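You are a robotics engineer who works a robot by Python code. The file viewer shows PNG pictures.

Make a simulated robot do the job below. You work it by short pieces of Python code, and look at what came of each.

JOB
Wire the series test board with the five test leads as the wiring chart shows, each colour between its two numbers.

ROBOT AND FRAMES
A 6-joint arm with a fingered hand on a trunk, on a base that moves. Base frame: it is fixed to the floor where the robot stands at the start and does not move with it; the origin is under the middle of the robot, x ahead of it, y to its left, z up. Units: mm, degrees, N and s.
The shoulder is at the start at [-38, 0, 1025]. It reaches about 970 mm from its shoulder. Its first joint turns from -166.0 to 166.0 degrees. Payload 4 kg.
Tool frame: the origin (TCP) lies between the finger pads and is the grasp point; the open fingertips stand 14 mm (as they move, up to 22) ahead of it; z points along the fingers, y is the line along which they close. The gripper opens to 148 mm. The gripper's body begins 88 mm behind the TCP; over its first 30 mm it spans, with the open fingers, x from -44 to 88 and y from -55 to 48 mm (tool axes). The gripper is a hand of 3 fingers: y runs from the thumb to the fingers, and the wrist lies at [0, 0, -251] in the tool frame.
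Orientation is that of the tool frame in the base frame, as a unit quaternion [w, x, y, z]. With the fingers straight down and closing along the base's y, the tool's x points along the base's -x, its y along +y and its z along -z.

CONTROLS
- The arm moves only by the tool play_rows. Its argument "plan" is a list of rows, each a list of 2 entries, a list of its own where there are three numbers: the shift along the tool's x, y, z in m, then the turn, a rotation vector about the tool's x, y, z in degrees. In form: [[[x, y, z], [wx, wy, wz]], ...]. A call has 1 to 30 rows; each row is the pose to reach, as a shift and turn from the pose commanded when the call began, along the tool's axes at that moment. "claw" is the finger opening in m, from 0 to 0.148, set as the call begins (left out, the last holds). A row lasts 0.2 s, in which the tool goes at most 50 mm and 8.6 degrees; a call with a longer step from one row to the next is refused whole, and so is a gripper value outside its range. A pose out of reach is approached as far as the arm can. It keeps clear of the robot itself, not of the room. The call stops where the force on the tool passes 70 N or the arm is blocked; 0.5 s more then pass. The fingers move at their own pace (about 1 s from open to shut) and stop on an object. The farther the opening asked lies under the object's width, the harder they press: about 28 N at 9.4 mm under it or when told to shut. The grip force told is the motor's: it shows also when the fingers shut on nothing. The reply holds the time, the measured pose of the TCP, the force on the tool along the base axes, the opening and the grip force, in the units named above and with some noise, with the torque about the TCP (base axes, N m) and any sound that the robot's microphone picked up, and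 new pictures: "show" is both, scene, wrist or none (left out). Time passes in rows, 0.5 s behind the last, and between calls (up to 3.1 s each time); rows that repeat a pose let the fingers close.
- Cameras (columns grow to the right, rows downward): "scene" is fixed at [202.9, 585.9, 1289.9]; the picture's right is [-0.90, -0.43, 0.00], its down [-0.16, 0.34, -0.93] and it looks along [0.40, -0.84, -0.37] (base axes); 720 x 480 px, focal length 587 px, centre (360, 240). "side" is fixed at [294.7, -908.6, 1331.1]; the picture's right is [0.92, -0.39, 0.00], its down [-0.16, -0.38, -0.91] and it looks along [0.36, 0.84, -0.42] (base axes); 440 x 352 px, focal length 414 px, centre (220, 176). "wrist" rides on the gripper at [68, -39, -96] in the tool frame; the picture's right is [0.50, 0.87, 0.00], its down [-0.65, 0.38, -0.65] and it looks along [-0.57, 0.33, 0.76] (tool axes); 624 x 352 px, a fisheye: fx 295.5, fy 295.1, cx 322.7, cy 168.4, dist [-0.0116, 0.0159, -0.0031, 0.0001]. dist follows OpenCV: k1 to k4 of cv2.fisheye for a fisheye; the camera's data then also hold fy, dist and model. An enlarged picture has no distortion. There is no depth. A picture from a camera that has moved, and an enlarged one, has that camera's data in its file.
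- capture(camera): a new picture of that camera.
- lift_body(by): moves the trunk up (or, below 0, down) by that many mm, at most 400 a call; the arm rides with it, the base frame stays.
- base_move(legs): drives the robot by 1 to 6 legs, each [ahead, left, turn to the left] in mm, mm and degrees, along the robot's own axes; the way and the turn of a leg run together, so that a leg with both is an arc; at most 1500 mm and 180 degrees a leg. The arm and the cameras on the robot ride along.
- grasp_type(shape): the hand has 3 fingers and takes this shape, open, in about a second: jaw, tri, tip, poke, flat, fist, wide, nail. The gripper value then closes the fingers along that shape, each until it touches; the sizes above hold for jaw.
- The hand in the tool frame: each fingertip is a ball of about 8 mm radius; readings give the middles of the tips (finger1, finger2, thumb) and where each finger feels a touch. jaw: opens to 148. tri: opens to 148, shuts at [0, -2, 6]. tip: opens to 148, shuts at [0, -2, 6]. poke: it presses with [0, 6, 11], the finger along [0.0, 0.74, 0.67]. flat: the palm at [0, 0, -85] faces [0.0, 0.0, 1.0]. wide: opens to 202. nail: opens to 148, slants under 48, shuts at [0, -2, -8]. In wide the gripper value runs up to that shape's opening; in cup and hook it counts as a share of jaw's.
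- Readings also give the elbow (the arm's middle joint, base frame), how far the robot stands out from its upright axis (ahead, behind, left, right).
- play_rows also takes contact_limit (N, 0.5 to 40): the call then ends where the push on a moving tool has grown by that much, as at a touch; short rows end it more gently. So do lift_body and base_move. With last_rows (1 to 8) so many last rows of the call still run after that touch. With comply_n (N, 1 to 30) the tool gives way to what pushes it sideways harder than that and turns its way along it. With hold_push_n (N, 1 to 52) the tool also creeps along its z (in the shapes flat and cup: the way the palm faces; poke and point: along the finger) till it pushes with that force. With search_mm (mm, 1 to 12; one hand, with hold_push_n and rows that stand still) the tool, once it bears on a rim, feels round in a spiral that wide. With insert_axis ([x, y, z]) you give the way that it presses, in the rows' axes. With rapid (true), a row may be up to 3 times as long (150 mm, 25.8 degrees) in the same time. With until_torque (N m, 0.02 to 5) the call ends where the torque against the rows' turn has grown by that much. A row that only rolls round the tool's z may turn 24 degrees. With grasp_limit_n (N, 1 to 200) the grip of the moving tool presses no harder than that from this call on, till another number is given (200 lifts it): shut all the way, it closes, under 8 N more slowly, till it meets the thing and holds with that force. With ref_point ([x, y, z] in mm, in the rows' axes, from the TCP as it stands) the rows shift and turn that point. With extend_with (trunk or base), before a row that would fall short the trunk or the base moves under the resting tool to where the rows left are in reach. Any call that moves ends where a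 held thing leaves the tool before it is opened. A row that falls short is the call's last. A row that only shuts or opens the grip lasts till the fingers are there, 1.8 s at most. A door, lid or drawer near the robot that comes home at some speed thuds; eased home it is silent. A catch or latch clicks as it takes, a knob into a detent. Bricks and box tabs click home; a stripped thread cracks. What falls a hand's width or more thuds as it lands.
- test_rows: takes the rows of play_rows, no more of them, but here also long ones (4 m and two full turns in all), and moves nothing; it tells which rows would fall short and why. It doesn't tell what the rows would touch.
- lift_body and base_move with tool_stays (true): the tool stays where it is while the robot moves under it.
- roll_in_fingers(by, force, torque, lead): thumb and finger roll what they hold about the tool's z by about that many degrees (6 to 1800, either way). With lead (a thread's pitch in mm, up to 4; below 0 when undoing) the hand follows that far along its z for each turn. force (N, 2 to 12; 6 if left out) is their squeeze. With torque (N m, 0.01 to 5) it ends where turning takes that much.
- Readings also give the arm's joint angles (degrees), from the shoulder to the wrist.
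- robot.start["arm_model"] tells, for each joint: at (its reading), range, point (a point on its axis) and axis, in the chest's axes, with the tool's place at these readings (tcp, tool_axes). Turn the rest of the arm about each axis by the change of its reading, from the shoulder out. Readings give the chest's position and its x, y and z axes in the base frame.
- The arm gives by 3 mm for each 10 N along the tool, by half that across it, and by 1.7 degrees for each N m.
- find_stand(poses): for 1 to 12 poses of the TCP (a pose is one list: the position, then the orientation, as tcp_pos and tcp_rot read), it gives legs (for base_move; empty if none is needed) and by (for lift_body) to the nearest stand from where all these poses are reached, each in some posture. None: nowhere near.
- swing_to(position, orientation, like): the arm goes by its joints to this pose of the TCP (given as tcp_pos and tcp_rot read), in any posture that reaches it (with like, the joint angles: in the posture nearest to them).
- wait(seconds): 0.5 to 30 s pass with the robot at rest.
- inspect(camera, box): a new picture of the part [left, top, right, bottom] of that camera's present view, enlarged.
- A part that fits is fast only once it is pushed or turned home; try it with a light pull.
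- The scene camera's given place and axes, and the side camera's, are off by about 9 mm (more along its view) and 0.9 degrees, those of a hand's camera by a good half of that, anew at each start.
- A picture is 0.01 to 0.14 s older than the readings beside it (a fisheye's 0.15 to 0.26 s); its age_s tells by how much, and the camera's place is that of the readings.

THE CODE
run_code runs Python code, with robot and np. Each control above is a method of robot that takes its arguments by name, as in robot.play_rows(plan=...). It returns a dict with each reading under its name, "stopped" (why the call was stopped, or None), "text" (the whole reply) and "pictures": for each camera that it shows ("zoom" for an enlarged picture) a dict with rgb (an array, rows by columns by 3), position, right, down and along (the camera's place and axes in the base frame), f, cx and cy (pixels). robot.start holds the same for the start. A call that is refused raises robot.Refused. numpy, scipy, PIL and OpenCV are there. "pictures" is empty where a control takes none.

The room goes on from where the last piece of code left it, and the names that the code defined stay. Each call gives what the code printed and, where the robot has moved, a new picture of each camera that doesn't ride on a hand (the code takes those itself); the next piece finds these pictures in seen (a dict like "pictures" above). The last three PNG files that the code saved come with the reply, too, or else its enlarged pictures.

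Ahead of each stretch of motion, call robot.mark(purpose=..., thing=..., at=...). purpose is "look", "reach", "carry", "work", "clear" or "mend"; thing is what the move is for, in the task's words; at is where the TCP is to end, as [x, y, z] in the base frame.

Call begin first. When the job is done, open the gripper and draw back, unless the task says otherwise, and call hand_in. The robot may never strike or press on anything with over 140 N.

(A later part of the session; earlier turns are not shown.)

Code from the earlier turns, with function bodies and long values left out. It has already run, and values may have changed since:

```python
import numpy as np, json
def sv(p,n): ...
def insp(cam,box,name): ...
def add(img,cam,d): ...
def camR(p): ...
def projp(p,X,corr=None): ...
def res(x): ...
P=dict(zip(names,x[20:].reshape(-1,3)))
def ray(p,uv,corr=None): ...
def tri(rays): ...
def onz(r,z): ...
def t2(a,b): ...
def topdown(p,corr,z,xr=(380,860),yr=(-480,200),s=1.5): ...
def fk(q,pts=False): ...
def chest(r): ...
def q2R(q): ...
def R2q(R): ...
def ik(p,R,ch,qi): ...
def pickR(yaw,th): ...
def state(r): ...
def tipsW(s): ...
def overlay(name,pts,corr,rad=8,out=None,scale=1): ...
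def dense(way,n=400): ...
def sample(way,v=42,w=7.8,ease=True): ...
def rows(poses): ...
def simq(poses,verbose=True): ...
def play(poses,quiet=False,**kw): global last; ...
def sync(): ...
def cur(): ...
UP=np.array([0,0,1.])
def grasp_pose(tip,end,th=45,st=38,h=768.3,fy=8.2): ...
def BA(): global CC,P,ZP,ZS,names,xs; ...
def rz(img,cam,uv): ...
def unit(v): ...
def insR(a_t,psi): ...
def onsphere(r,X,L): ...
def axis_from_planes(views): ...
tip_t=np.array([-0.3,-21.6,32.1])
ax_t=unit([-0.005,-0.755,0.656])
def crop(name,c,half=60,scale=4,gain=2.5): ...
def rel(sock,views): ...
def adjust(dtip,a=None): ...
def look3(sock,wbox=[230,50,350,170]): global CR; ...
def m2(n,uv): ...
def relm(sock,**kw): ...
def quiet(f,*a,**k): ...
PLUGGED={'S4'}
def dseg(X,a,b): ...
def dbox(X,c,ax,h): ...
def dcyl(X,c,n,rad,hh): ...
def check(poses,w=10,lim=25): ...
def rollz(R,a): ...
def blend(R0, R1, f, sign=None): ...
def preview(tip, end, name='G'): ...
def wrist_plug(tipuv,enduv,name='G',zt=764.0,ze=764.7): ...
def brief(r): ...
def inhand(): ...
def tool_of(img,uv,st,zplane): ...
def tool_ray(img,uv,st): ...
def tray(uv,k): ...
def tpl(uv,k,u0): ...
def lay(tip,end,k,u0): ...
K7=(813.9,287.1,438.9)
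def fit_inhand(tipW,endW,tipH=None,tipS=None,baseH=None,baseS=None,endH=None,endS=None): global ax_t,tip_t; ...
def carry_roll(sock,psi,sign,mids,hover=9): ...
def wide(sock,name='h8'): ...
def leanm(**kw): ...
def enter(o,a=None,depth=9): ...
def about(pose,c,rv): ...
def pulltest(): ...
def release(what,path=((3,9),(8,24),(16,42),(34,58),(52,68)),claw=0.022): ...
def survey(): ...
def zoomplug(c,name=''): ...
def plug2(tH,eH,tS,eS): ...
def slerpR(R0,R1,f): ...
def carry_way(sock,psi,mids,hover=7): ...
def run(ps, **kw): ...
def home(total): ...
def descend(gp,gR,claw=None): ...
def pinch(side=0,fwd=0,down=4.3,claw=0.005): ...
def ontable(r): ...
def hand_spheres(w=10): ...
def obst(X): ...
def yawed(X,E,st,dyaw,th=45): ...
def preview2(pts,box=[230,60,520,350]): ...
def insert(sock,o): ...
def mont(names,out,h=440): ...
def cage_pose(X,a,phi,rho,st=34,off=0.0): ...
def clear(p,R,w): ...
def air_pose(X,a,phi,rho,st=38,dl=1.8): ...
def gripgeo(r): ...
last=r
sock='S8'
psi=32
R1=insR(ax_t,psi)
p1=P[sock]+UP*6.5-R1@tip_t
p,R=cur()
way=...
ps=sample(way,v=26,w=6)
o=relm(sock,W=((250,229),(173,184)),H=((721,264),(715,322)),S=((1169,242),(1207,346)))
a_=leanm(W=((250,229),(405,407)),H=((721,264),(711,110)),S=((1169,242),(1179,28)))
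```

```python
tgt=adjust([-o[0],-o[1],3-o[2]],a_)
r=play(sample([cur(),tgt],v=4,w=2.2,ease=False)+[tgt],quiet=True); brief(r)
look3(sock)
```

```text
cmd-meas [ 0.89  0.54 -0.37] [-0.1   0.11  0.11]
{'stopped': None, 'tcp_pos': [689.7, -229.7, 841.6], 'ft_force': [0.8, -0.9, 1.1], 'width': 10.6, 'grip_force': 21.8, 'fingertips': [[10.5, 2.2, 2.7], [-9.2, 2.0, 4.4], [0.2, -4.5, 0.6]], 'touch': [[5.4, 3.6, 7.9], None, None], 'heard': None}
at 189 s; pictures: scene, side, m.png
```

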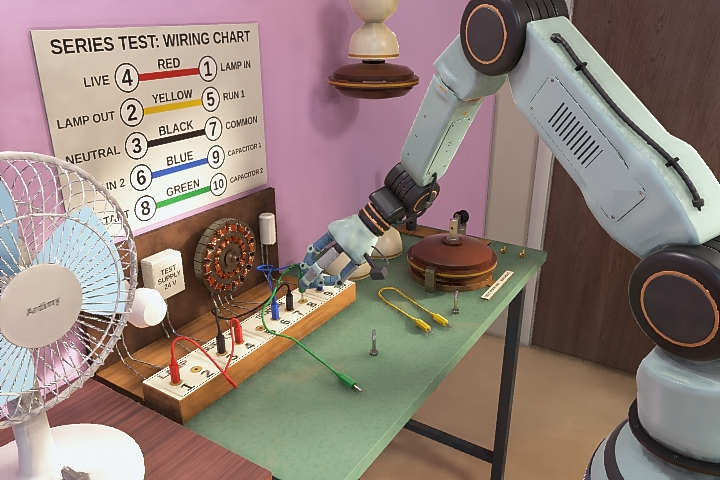

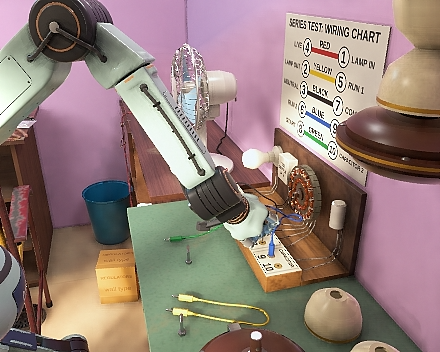

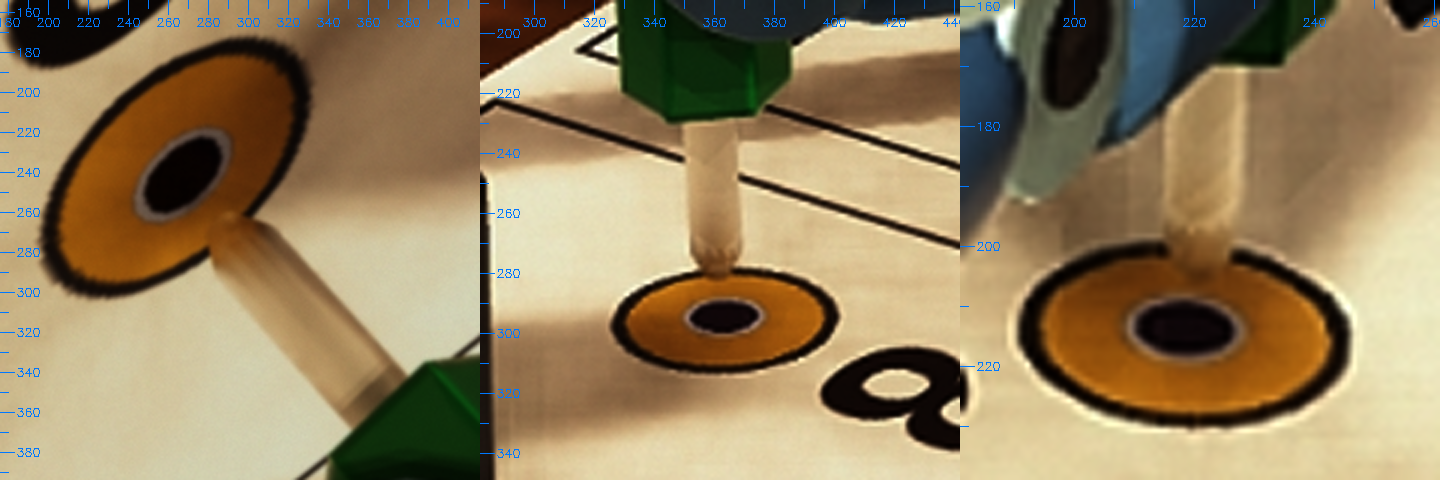

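```python
o=relm(sock,W=((219,220),(183,175)),H=((718,276),(724,316)),S=((1199,274),(1186,328)))
robot.mark(purpose='work',thing='green test lead into socket 8',at=[float(v) for v in (np.array(last['tcp_pos'])-UP*20).round()])
if np.hypot(o[0],o[1])<1.5: insert(sock,o)
```

```text
offset (array([ 0.48, -0.14,  3.21]), [0.1, 0.0, 0.1])
cmd-meas [ 0.81  0.74 -2.57] [-0.05  0.21  0.15]
{'stopped': None, 'tcp_pos': [689.4, -229.8, 832.6], 'ft_force': [0.3, 0.4, 3.3], 'width': 10.4, 'grip_force': 21.8, 'fingertips': [[10.4, 2.0, 4.0], [-9.2, 2.0, 4.4], [0.2, -4.5, 0.6]], 'touch': [[4.5, 2.6, 7.9], [-4.9, 3.7, 7.5], None], 'heard': None}
depth 5.791733945569945
cmd-meas [ 2.21  0.14 -7.87] [-0.14  0.59  0.05]
{'stopped': None, 'tcp_pos': [688.0, -229.2, 819.6], 'ft_force': [-3.4, 0.0, 15.6], 'width': 9.2, 'grip_force': 28.0, 'fingertips': [[9.2, 3.9, 3.7], [-9.0, 4.6, 3.8], [-0.1, -1.0, -0.5]], 'touch': [[5.4, 4.8, 8.4], [-3.6, 5.5, 8.1], None], 'heard': 'snap'}
['heard: snap']
at 193 s; pictures: scene, side, h8.png, m.png
```

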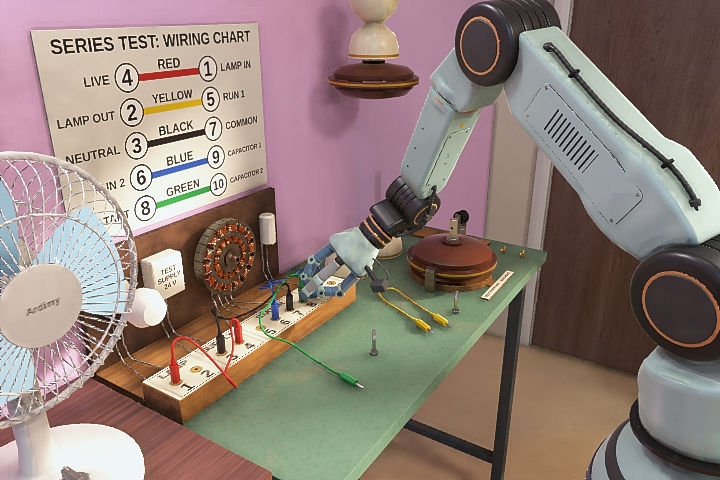

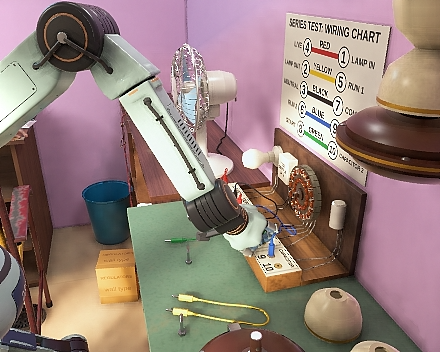

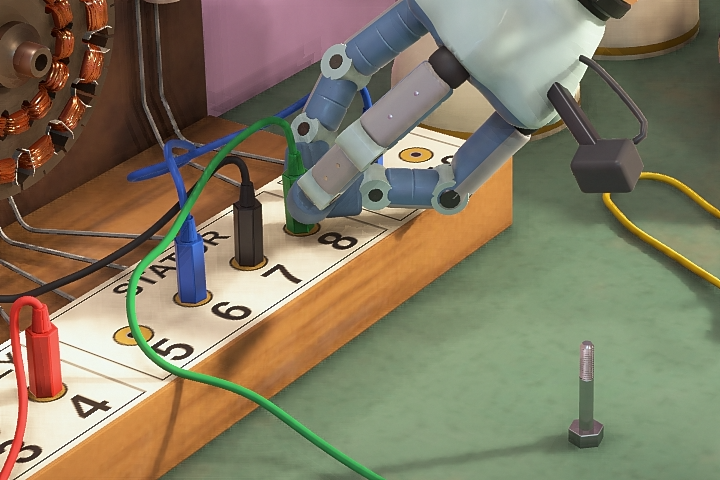

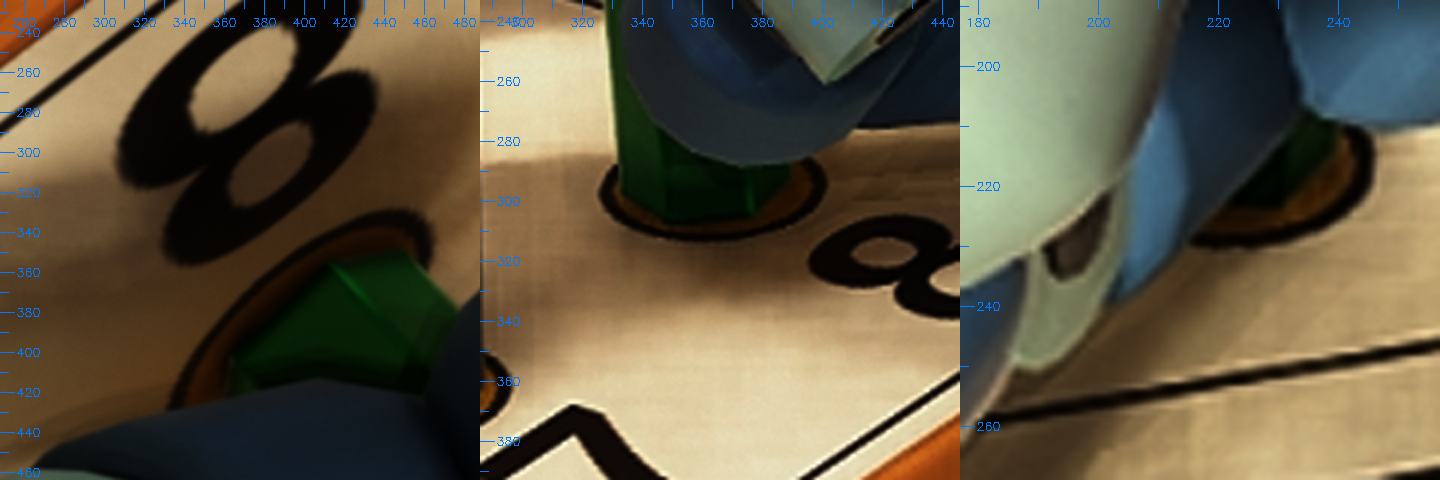

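```python
p,R=cur(); pm=np.array(last['tcp_pos'])
hz=unit(np.r_[R[:2,2],0])
path=((3,9),(10,24),(24,40),(44,54),(60,62))
for b_,u_ in ((0,0),)+path: print(b_,u_,clear(pm-hz*b_+UP*u_,R,20)[0])
pulltest()
release('green test lead in socket 8',path=path,claw=0.021)
PLUGGED.add('S8')
survey()
```

```text
0 0 {'strip': -8.4, 'plugS9': 8.3, 'plugS7': 11.5}
3 9 {'strip': 0.6, 'plugS9': 11.3, 'plugS7': 15.3}
10 24 {'strip': 15.6, 'plugS9': 16.0, 'plugS7': 24.6}
24 40 {'plugS9': 19.8}
44 54 {}
60 62 {}
cmd-meas [1.61 0.04 0.15] [-0.01  0.07  0.13]
pull [-3.07, -1.7, -1.6] [688.6, -229.1, 820.3]
cmd-meas [ 0.91  0.84 -1.15] [-0.08  0.15  0.02]
{'stopped': None, 'tcp_pos': [639.0, -262.6, 883.6], 'ft_force': [-0.3, 0.0, 1.1], 'width': 21.6, 'grip_force': 0.1, 'fingertips': [[16.1, 10.4, 5.7], [-16.2, 8.8, 5.7], [-0.1, -19.0, 6.1]], 'touch': None, 'heard': None}
at 195 s; pictures: scene, side, h11.png, s11.png
```

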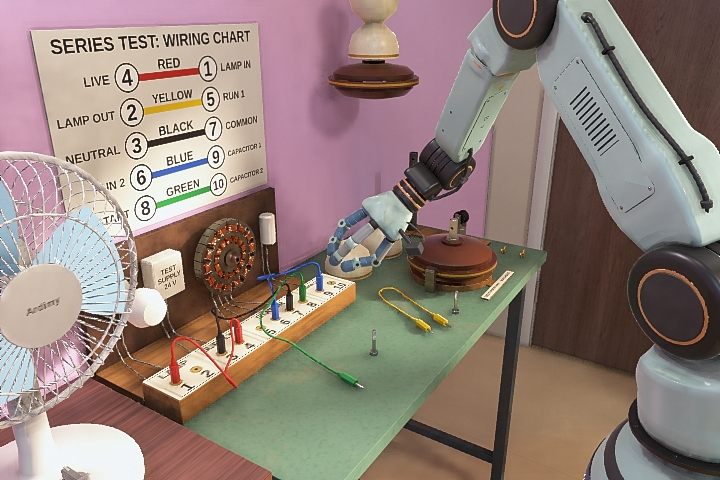

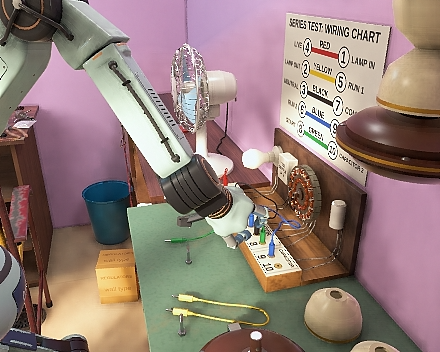

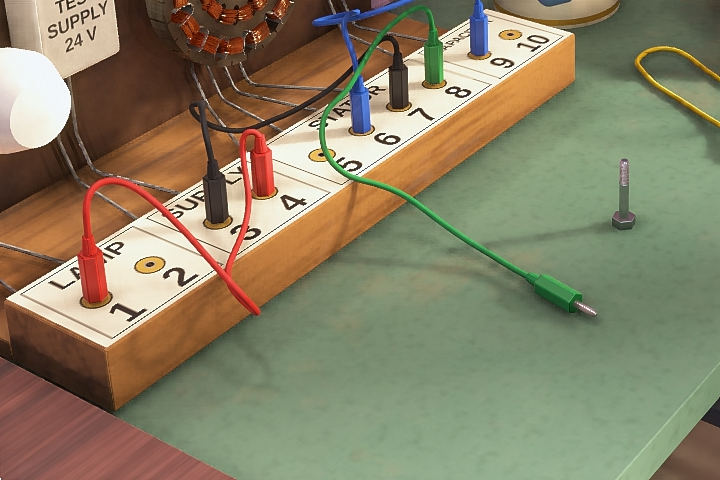

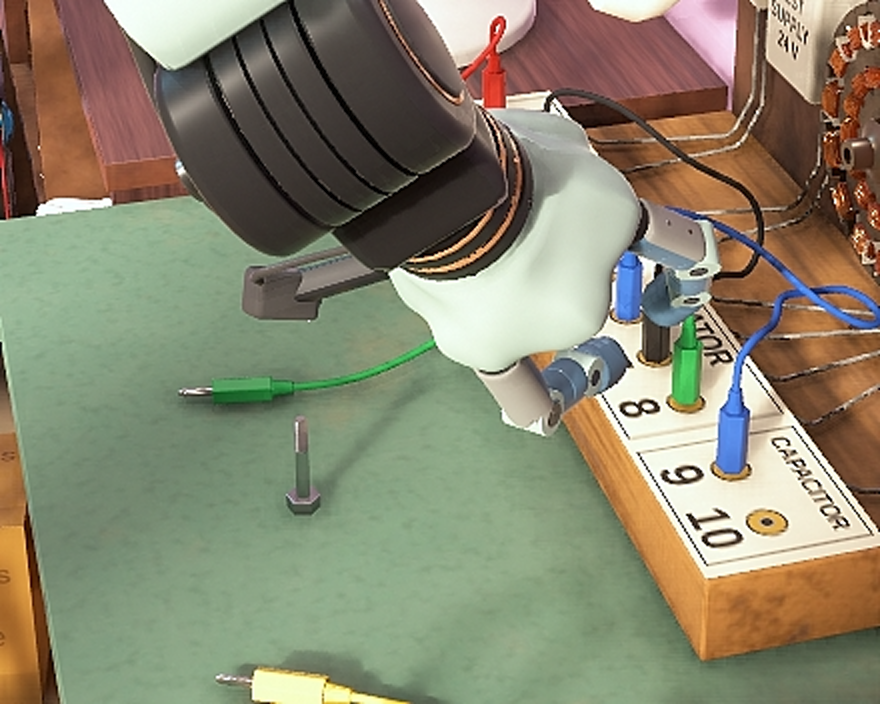

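```python
zoomplug(np.array([532,-70,764.]))
```

```text
at 195 s; pictures: H.png, S.png
```

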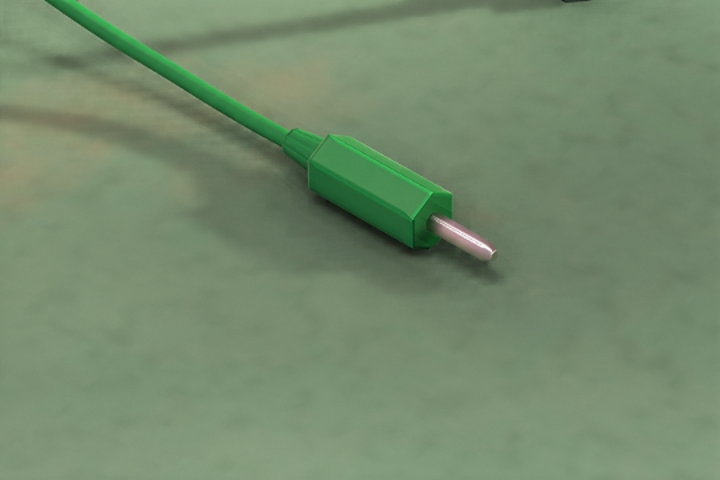

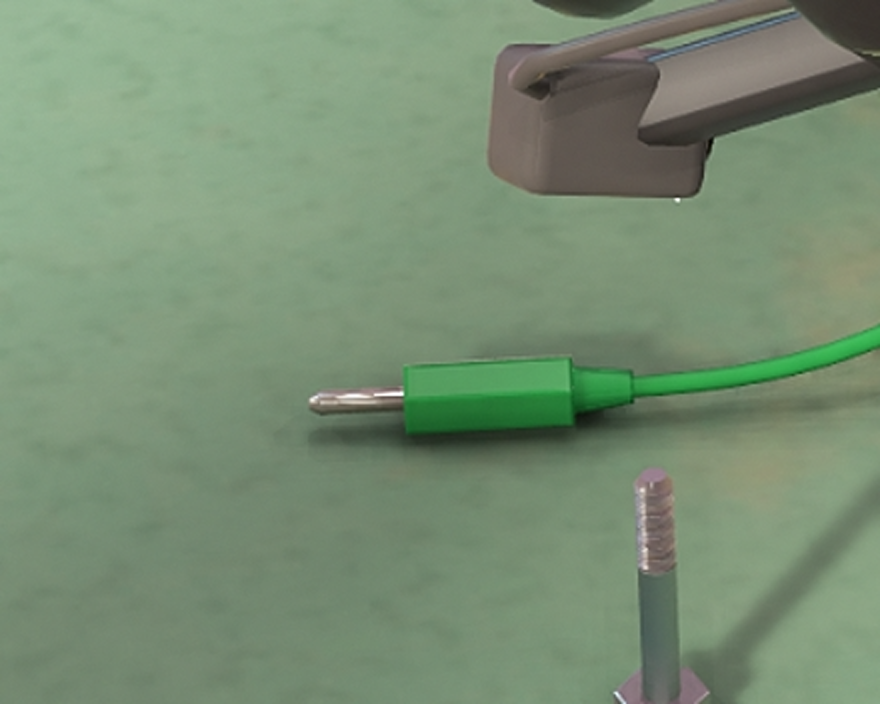

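```python
X,E=plug2((495,255),(288,140),(309,405),(634,386))
a=unit(X-E)
gp,gR=yawed(X,E,38,0)
print(gp,clear(gp,gR,21)[0])
p,R=cur()
way=[(p,R),(np.array([590,-185,885.]),slerpR(R,gR,0.42)),(np.array([548,-100,852.]),slerpR(R,gR,0.88)),(gp+np.array([-1,-1,38]),gR),(gp+np.array([0,0,16]),gR)]
ps=sample(way,v=32,w=7.4); print(len(ps))
check(ps,21,45)
```

```text
tip [507.11 -76.71 763.95] [0.0, 0.0] end [558.89 -92.71 764.23] [0.2, 0.2] len 54.2 yaw 162.8
[542.6  -87.68 777.33] {'table': -3.5}
17
n 17 qmin [   8.   18.   75.    7.   41. -129.    0.] qmax [ 38.  48. 110.  75.  92.   6.   0.] step [ 3.  5.  4. 10.  6. 15.  0.] 
 qend [ 7.6 48.3 75.4  8.  90.3  6.   0. ]
{'stator': (41.1, 'wrist', 16), 'bolt1': (35.5, 'finger', 16)}
at 195 s; pictures: none, as the robot has not moved
```

```python
robot.mark(purpose='reach',thing='second plug of the green test lead',at=[float(v) for v in gp.round()])
r=play(ps+[ps[-1]],claw=0.022,quiet=True); brief(r)
preview2([X,X-a*16,X-a*44,E],box=[230,40,450,260])
```

```text
cmd-meas [ 0.5   0.62 -0.07] [-0.05  0.02 -0.07]
{'stopped': None, 'tcp_pos': [542.1, -88.3, 793.4], 'ft_force': [-0.3, -1.6, -0.5], 'width': 22.8, 'grip_force': 0.0, 'fingertips': [[16.1, 10.4, 5.7], [-16.2, 8.8, 5.7], [-0.1, -19.1, 6.3]], 'touch': None, 'heard': None}
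at 199 s; pictures: scene, side, G.png
```

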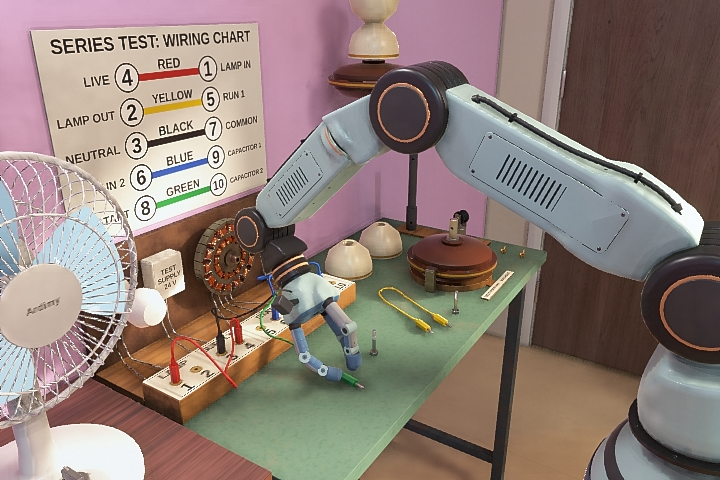

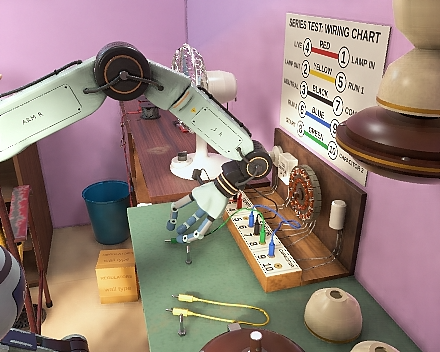

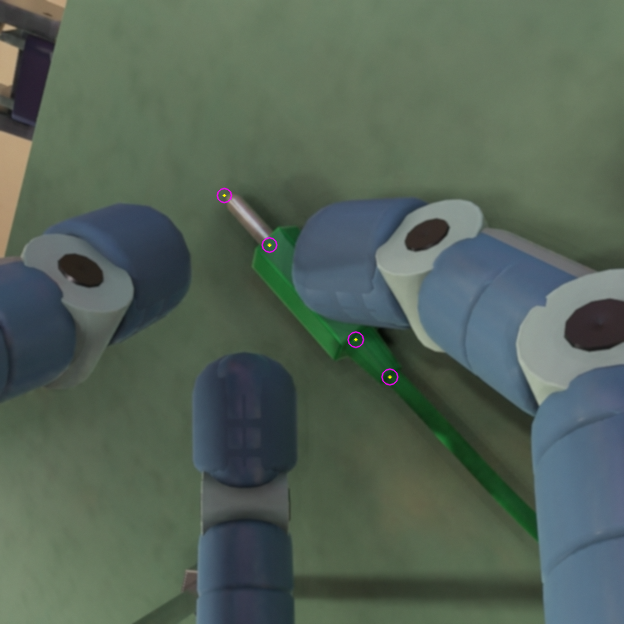

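```python
r=descend(gp+np.array([0.5,0.6,0]),gR)
ontable(r)
```

```text
cmd-meas [-0.09  0.08 -0.4 ] [0. 0. 0.]
{'stopped': "stopped in row 7: the force on the tool changed by as much as was asked; the commanded pose now lies on the row's line, as far along as the tool got", 'tcp_pos': [543.7, -87.0, 778.9], 'ft_force': [-0.2, -0.3, 1.8], 'width': 22.8, 'grip_force': 0.0, 'fingertips': [[15.0, 8.8, 5.3], [-16.2, 8.8, 5.7], [-0.1, -19.1, 6.3]], 'touch': [[12.7, 12.0, 14.3], [-11.7, 12.2, 15.4], None], 'heard': None}
at 201 s; pictures: scene, side, w7.png
```

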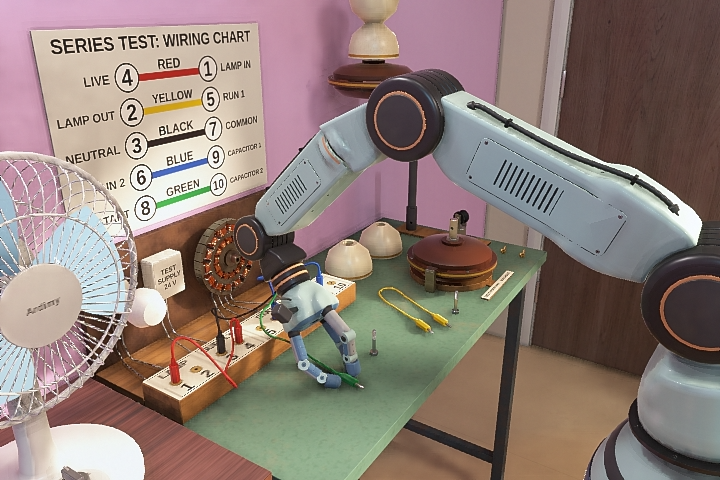

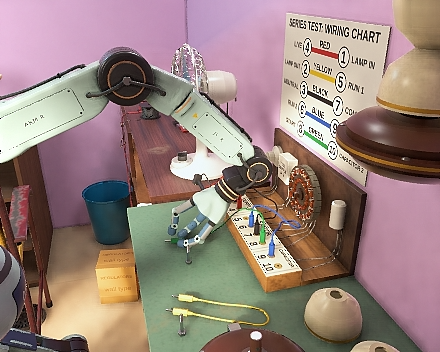

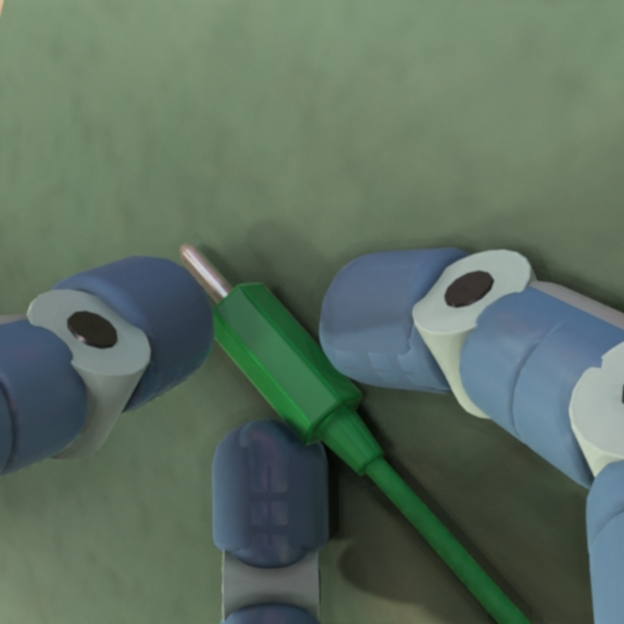

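```python
stn,lat,yw=lay((184,248),(373,464),K7,-13.5)
pinch(side=float(np.clip(lat*0.7,-1.5,1.5)),fwd=float(np.clip(stn-38,-1.5,1.5))*0.0)
inhand()
```

```text
len 54.5  station 39.3  lateral -1.92  yaw -0.0
cmd-meas [ 0.12 -0.4  -3.7 ] [-0.09 -0.06  0.03]
[543.1, -87.8, 779.9] [1.7, 0.3, 6.4]
cmd-meas [ 1.52 -0.3  -0.7 ] [-0.09 -0.06  0.03]
{'stopped': None, 'tcp_pos': [541.7, -87.9, 780.2], 'ft_force': [-0.3, -0.1, 0.6], 'width': 11.8, 'grip_force': 21.2, 'fingertips': [[9.3, 1.9, 2.5], [-9.7, 2.4, 3.6], [-0.8, -6.4, 1.6]], 'touch': [[6.1, 1.9, 8.2], [-4.9, 3.2, 8.3], None], 'heard': None}
cmd-meas [ 0.22 -0.8   0.3 ] [-0.09 -0.06  0.03]
{'stopped': None, 'tcp_pos': [543.0, -87.4, 804.2], 'ft_force': [0.2, 0.3, 0.6], 'width': 12.1, 'grip_force': 21.6, 'fingertips': [[9.3, 1.9, 2.5], [-9.7, 2.4, 3.6], [-0.2, -5.5, 0.7]], 'touch': [[4.4, 2.4, 6.7], [-5.2, 3.5, 7.9], None], 'heard': None}
at 204 s; pictures: scene, side, W.png, H.png, S.png
```

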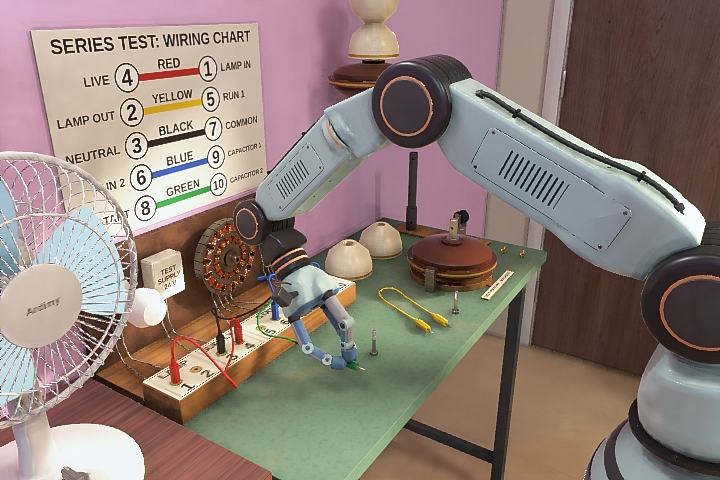

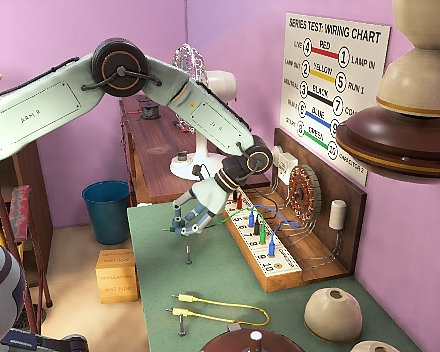

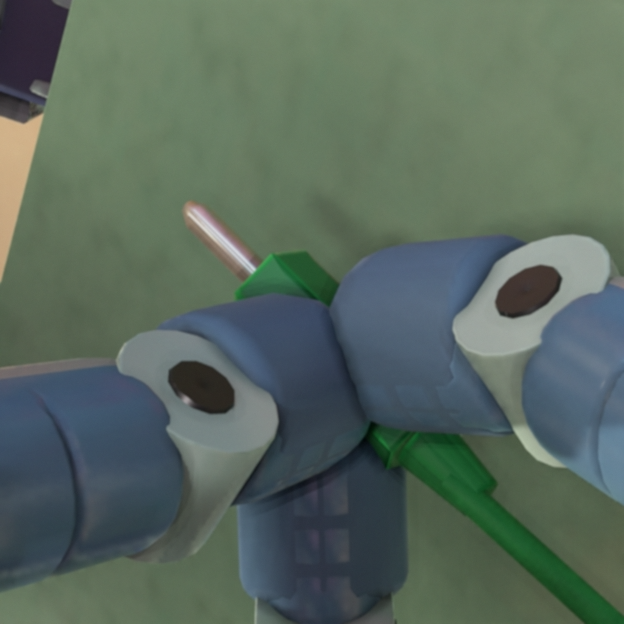

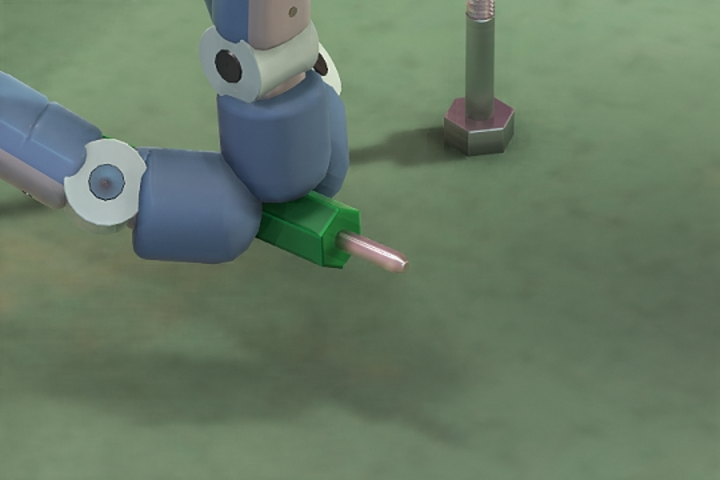

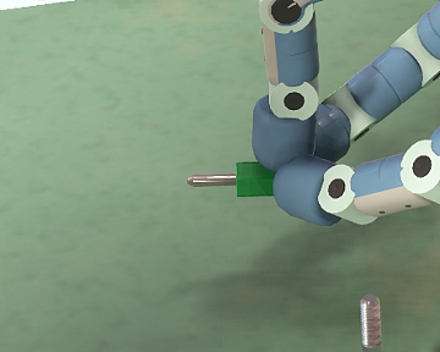

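```python
fit_inhand((187,205),(480,495),tipH=(408,266),baseH=(341,238),tipS=(187,181),baseS=(237,180))
sock='S10'
p,R=cur()
for psi in (25,32,40):
    R1=insR(ax_t,psi); p1=P[sock]+UP*6.5-R1@tip_t
    print(psi,clear(p1-UP*22.5,R1,4)[0],clear(p1-UP*22.5,R1,20)[0])
    way=[(p,R),(p+np.array([4,-1,28]),slerpR(R,R1,0.05)),(np.array([585,-125,875.]),slerpR(R,R1,0.3)),(np.array([625,-210,898.]),slerpR(R,R1,0.62)),(np.array([660,-295,885.]),slerpR(R,R1,0.92)),(p1+UP*20+np.array([-3,-1,0]),R1),(p1,R1)]
    ps=sample(way,v=26,w=6); print(len(ps),p1)
    check(ps,6,35)
```

```text
tip [ -1.5  -23.77  32.97] axis [-0.03 -0.76  0.65] phi 49.3 station 39.1 dw [ 0.99  0.44 -1.39] rms 0.54
25 {'strip': 0.4, 'plugS9': 13.4} {'strip': -5.6, 'plugS9': 7.1}
20 [ 677.09 -315.3   845.08]
n 20 qmin [   8.   20.   77.    7.   41. -129.    0.] qmax [ 41.  45. 104.  85.  90.   5.   0.] step [ 3.  5.  3. 10.  5. 13.  0.] 
 qend [  40.2   36.2   99.6   84.9   49.7 -129.3    0. ]
{'strip': (22.2, 'finger', 19), 'plugS9': (16.5, 'finger', 19)}
32 {'strip': 0.4, 'plugS9': 14.5} {'strip': -5.6, 'plugS9': 8.7}
20 [ 677.57 -316.36  845.08]
n 20 qmin [   8.   21.   77.    7.   46. -128.    0.] qmax [ 42.  45. 100.  78.  90.   5.   0.] step [ 3.  5.  3.  8.  4. 12.  0.] 
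 qend [  41.2   38.7   94.2   77.8   54.8 -127.8    0. ]
{'strip': (22.2, 'finger', 19), 'plugS9': (17.6, 'finger', 19)}
40 {'strip': 0.4, 'plugS9': 15.8} {'strip': -5.6, 'plugS9': 10.7}
21 [ 678.27 -317.49  845.08]
n 21 qmin [   8.   23.   77.    8.   51. -127.    0.] qmax [42. 45. 97. 71. 90.  5.  0.] step [ 3.  4.  3.  7.  4. 10.  0.] 
 qend [  41.9   41.9   87.5   70.7   61.  -126.7    0. ]
{'strip': (22.2, 'finger', 20), 'plugS9': (19.0, 'finger', 20)}
at 204 s; pictures: none, as the robot has not moved
```

```python
psi=32
R1=insR(ax_t,psi); p1=P[sock]+UP*6.5-R1@tip_t
way=[(p,R),(p+np.array([4,-1,28]),slerpR(R,R1,0.05)),(np.array([585,-125,875.]),slerpR(R,R1,0.3)),(np.array([625,-210,898.]),slerpR(R,R1,0.62)),(np.array([660,-295,885.]),slerpR(R,R1,0.92)),(p1+UP*20+np.array([-3,-1,0]),R1),(p1,R1)]
ps=sample(way,v=26,w=6)
robot.mark(purpose='carry',thing='second plug of the green test lead, to socket 10',at=[float(v) for v in p1.round()])
run(ps+[ps[-1]])
wide('S8')
try: look3(sock)
except Exception as e_: print(e_)
```

```text
cmd-meas [0.27 0.04 0.38] [ 0.11 -0.08  0.36]
{'stopped': None, 'tcp_pos': [677.3, -316.4, 844.7], 'ft_force': [0.3, -0.3, 0.1], 'width': 12.2, 'grip_force': 22.4, 'fingertips': [[9.3, 1.9, 2.5], [-9.7, 2.4, 3.6], [-0.2, -5.5, 0.7]], 'touch': [[4.5, 2.1, 7.3], [-5.2, 3.5, 7.7], None], 'heard': None}
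at 209 s; pictures: scene, side, h8.png, m.png
```

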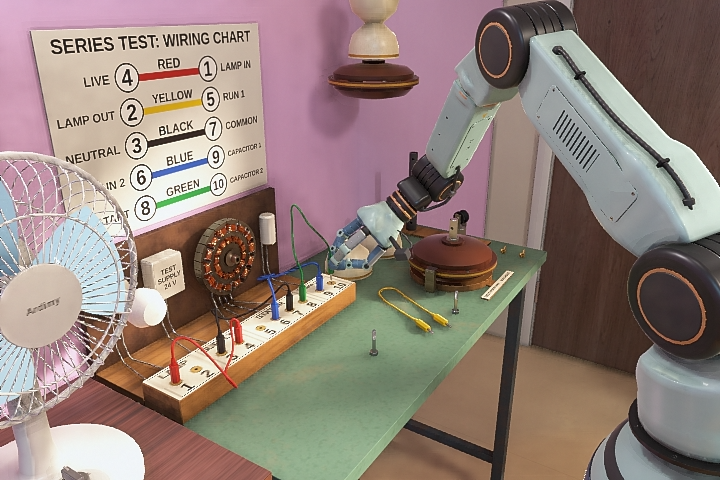

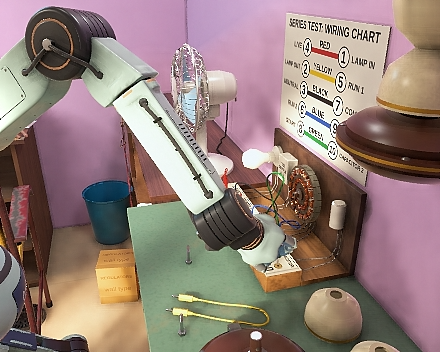

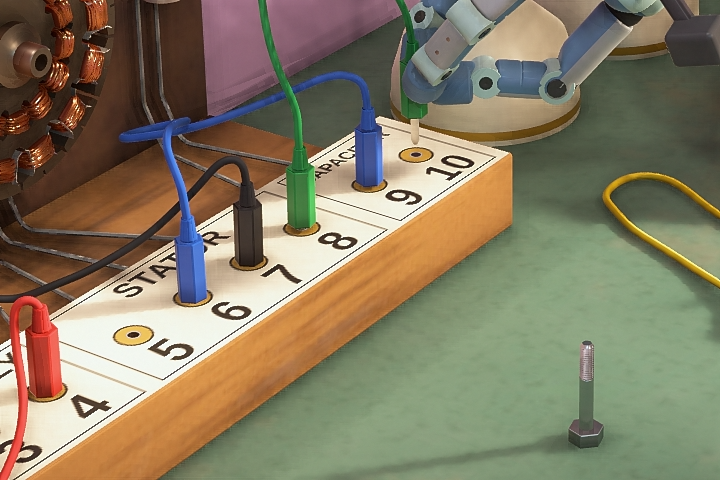

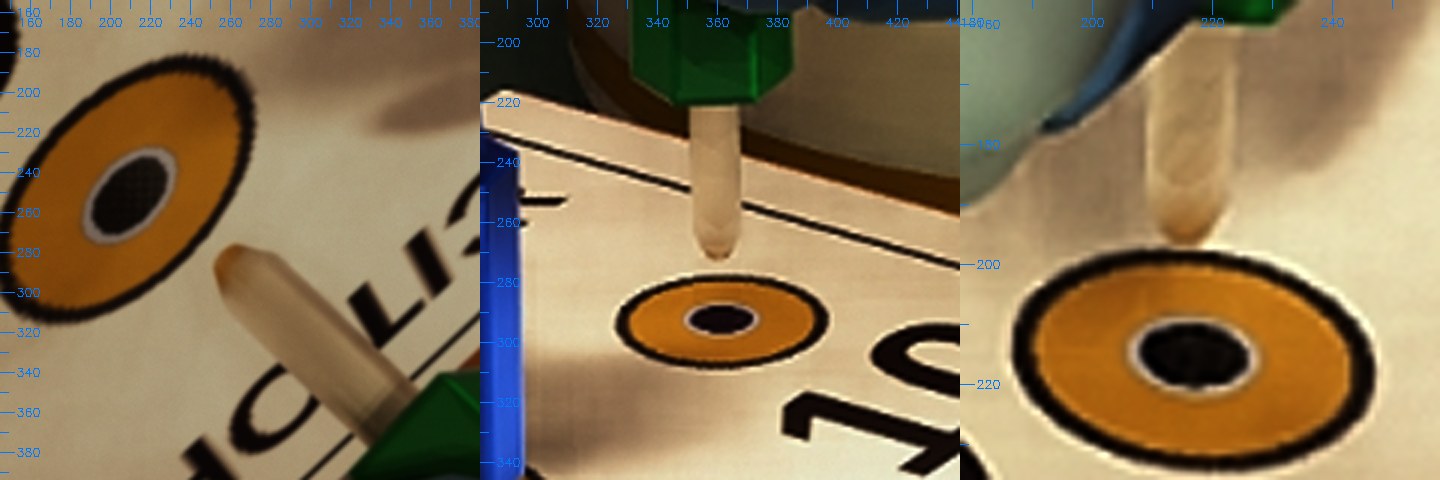

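```python
o=relm(sock,W=((224,254),(130,195)),H=((718,259),(722,319)),S=((1186,243),(1194,355)))
a_=leanm(W=((224,254),(394,416)),H=((718,259),(714,105)),S=((1186,243),(1193,40)))
print(o,a_)
```

```text
offset (array([-0.19,  1.15,  6.12]), [0.5, 0.3, 0.3])
axis [ 0.01 -0.03 -1.  ] [1.23 1.22 0.01]
[-0.19  1.15  6.12] [ 0.01 -0.03 -1.  ]
at 209 s; pictures: none, as the robot has not moved
```

```python
tgt=adjust([-o[0],-o[1],3-o[2]],a_)
r=play(sample([cur(),tgt],v=4,w=2.2,ease=False)+[tgt],quiet=True); brief(r)
look3(sock)
```

```text
cmd-meas [ 1.19  0.42 -0.26] [-0.18 -0.27  0.31]
{'stopped': None, 'tcp_pos': [677.1, -319.0, 842.2], 'ft_force': [0.7, -0.3, -0.9], 'width': 12.2, 'grip_force': 22.5, 'fingertips': [[9.3, 1.9, 2.5], [-9.7, 2.4, 3.6], [-0.2, -5.5, 0.7]], 'touch': [[5.3, 1.6, 7.2], [-5.1, 3.0, 7.8], None], 'heard': None}
at 209 s; pictures: scene, side, m.png
```

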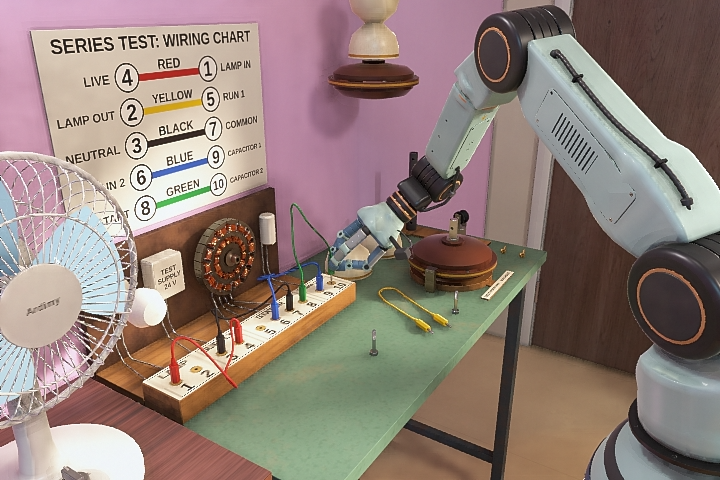

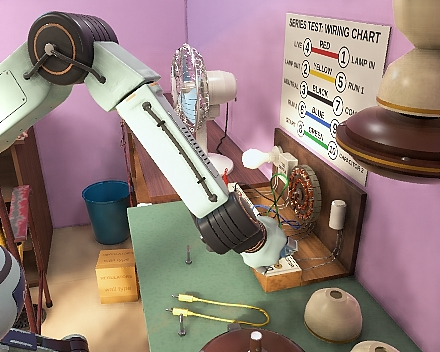

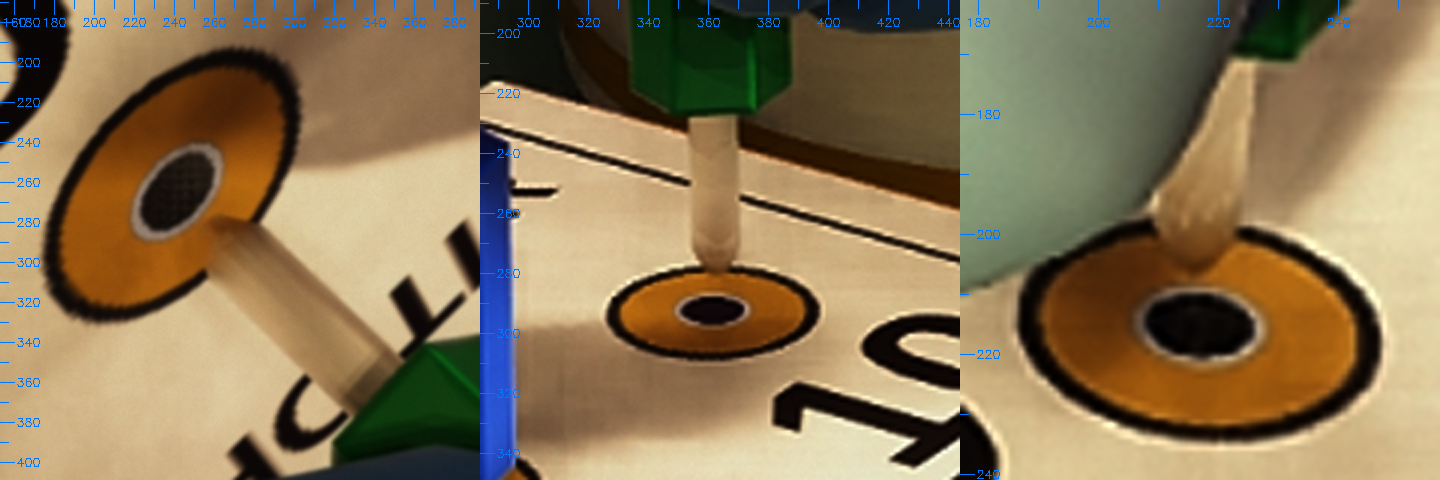

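```python
o=relm(sock,W=((213,226),(177,191)),H=((717,272),(713,310)),S=((1196,274),(1200,325)))
robot.mark(purpose='work',thing='green test lead into socket 10',at=[float(v) for v in (np.array(last['tcp_pos'])-UP*20).round()])
if np.hypot(o[0],o[1])<1.5: insert(sock,o)
```

```text
offset (array([-0.45, -0.11,  3.32]), [0.1, 0.1, 0.1])
cmd-meas [ 2.55  1.31 -1.08] [-0.17 -0.04  0.15]
{'stopped': None, 'tcp_pos': [676.1, -319.8, 831.7], 'ft_force': [-0.4, -0.1, 2.0], 'width': 12.2, 'grip_force': 21.7, 'fingertips': [[9.3, 1.9, 2.5], [-9.7, 2.4, 3.6], [-0.2, -5.5, 0.7]], 'touch': [[5.2, 3.6, 6.7], [-4.6, 2.8, 8.2], None], 'heard': None}
depth 7.1754411415674895
cmd-meas [ 2.05  1.31 -6.98] [-0.19  0.44  0.11]
{'stopped': None, 'tcp_pos': [676.6, -319.8, 819.3], 'ft_force': [-2.6, 2.2, 16.1], 'width': 12.1, 'grip_force': 28.3, 'fingertips': [[9.9, 3.1, 3.8], [-8.3, 4.4, 2.6], [0.2, -3.0, 0.0]], 'touch': [[5.0, 4.9, 8.6], [-3.4, 6.3, 7.8], None], 'heard': 'snap'}
['heard: snap']
at 213 s; pictures: scene, side, h8.png, m.png
```

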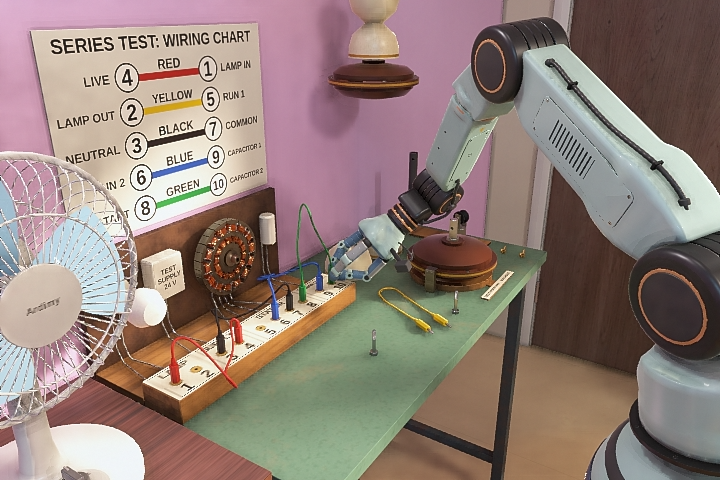

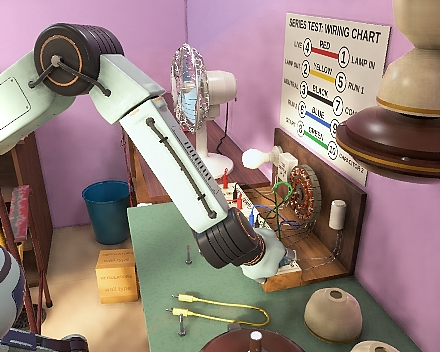

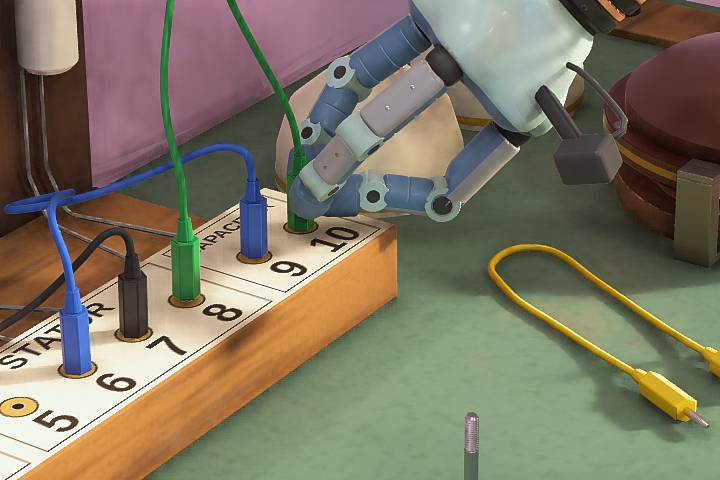

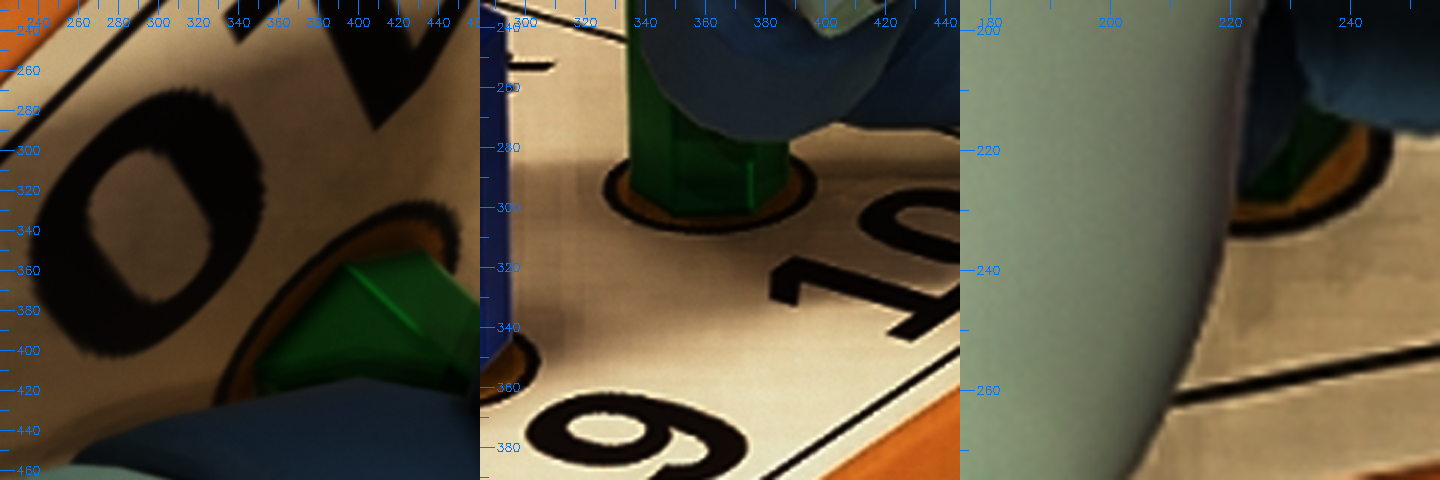

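```python
zoomplug(np.array([476,-305,764.]))
p,R=cur(); pm=np.array(last['tcp_pos'])
hz=unit(np.r_[R[:2,2],0])
path=((3,9),(10,24),(24,40),(44,52),(58,58))
for b_,u_ in ((0,0),)+path: print(b_,u_,clear(pm-hz*b_+UP*u_,R,20)[0])
pulltest()
release('green test lead in socket 10',path=path,claw=0.021)
PLUGGED.add('S10')
```

```text
0 0 {'strip': -8.9, 'plugS9': 12.0}
3 9 {'strip': 0.1, 'plugS9': 16.1}
10 24 {'strip': 15.1}
24 40 {}
44 52 {}
58 58 {}
cmd-meas [2.25 0.31 0.68] [ 0.05 -0.16  0.14]
pull [-1.55, 0.02, -0.43] [676.4, -318.8, 820.6]
cmd-meas [ 2.88 -0.08  0.08] [-0.03 -0.    0.22]
{'stopped': None, 'tcp_pos': [627.4, -350.4, 879.2], 'ft_force': [-0.9, 0.2, 0.2], 'width': 22.6, 'grip_force': 0.0, 'fingertips': [[16.0, 8.4, 5.5], [-16.4, 10.1, 5.7], [-0.1, -19.4, 6.9]], 'touch': None, 'heard': None}
at 215 s; pictures: scene, side, H.png, S.png
```

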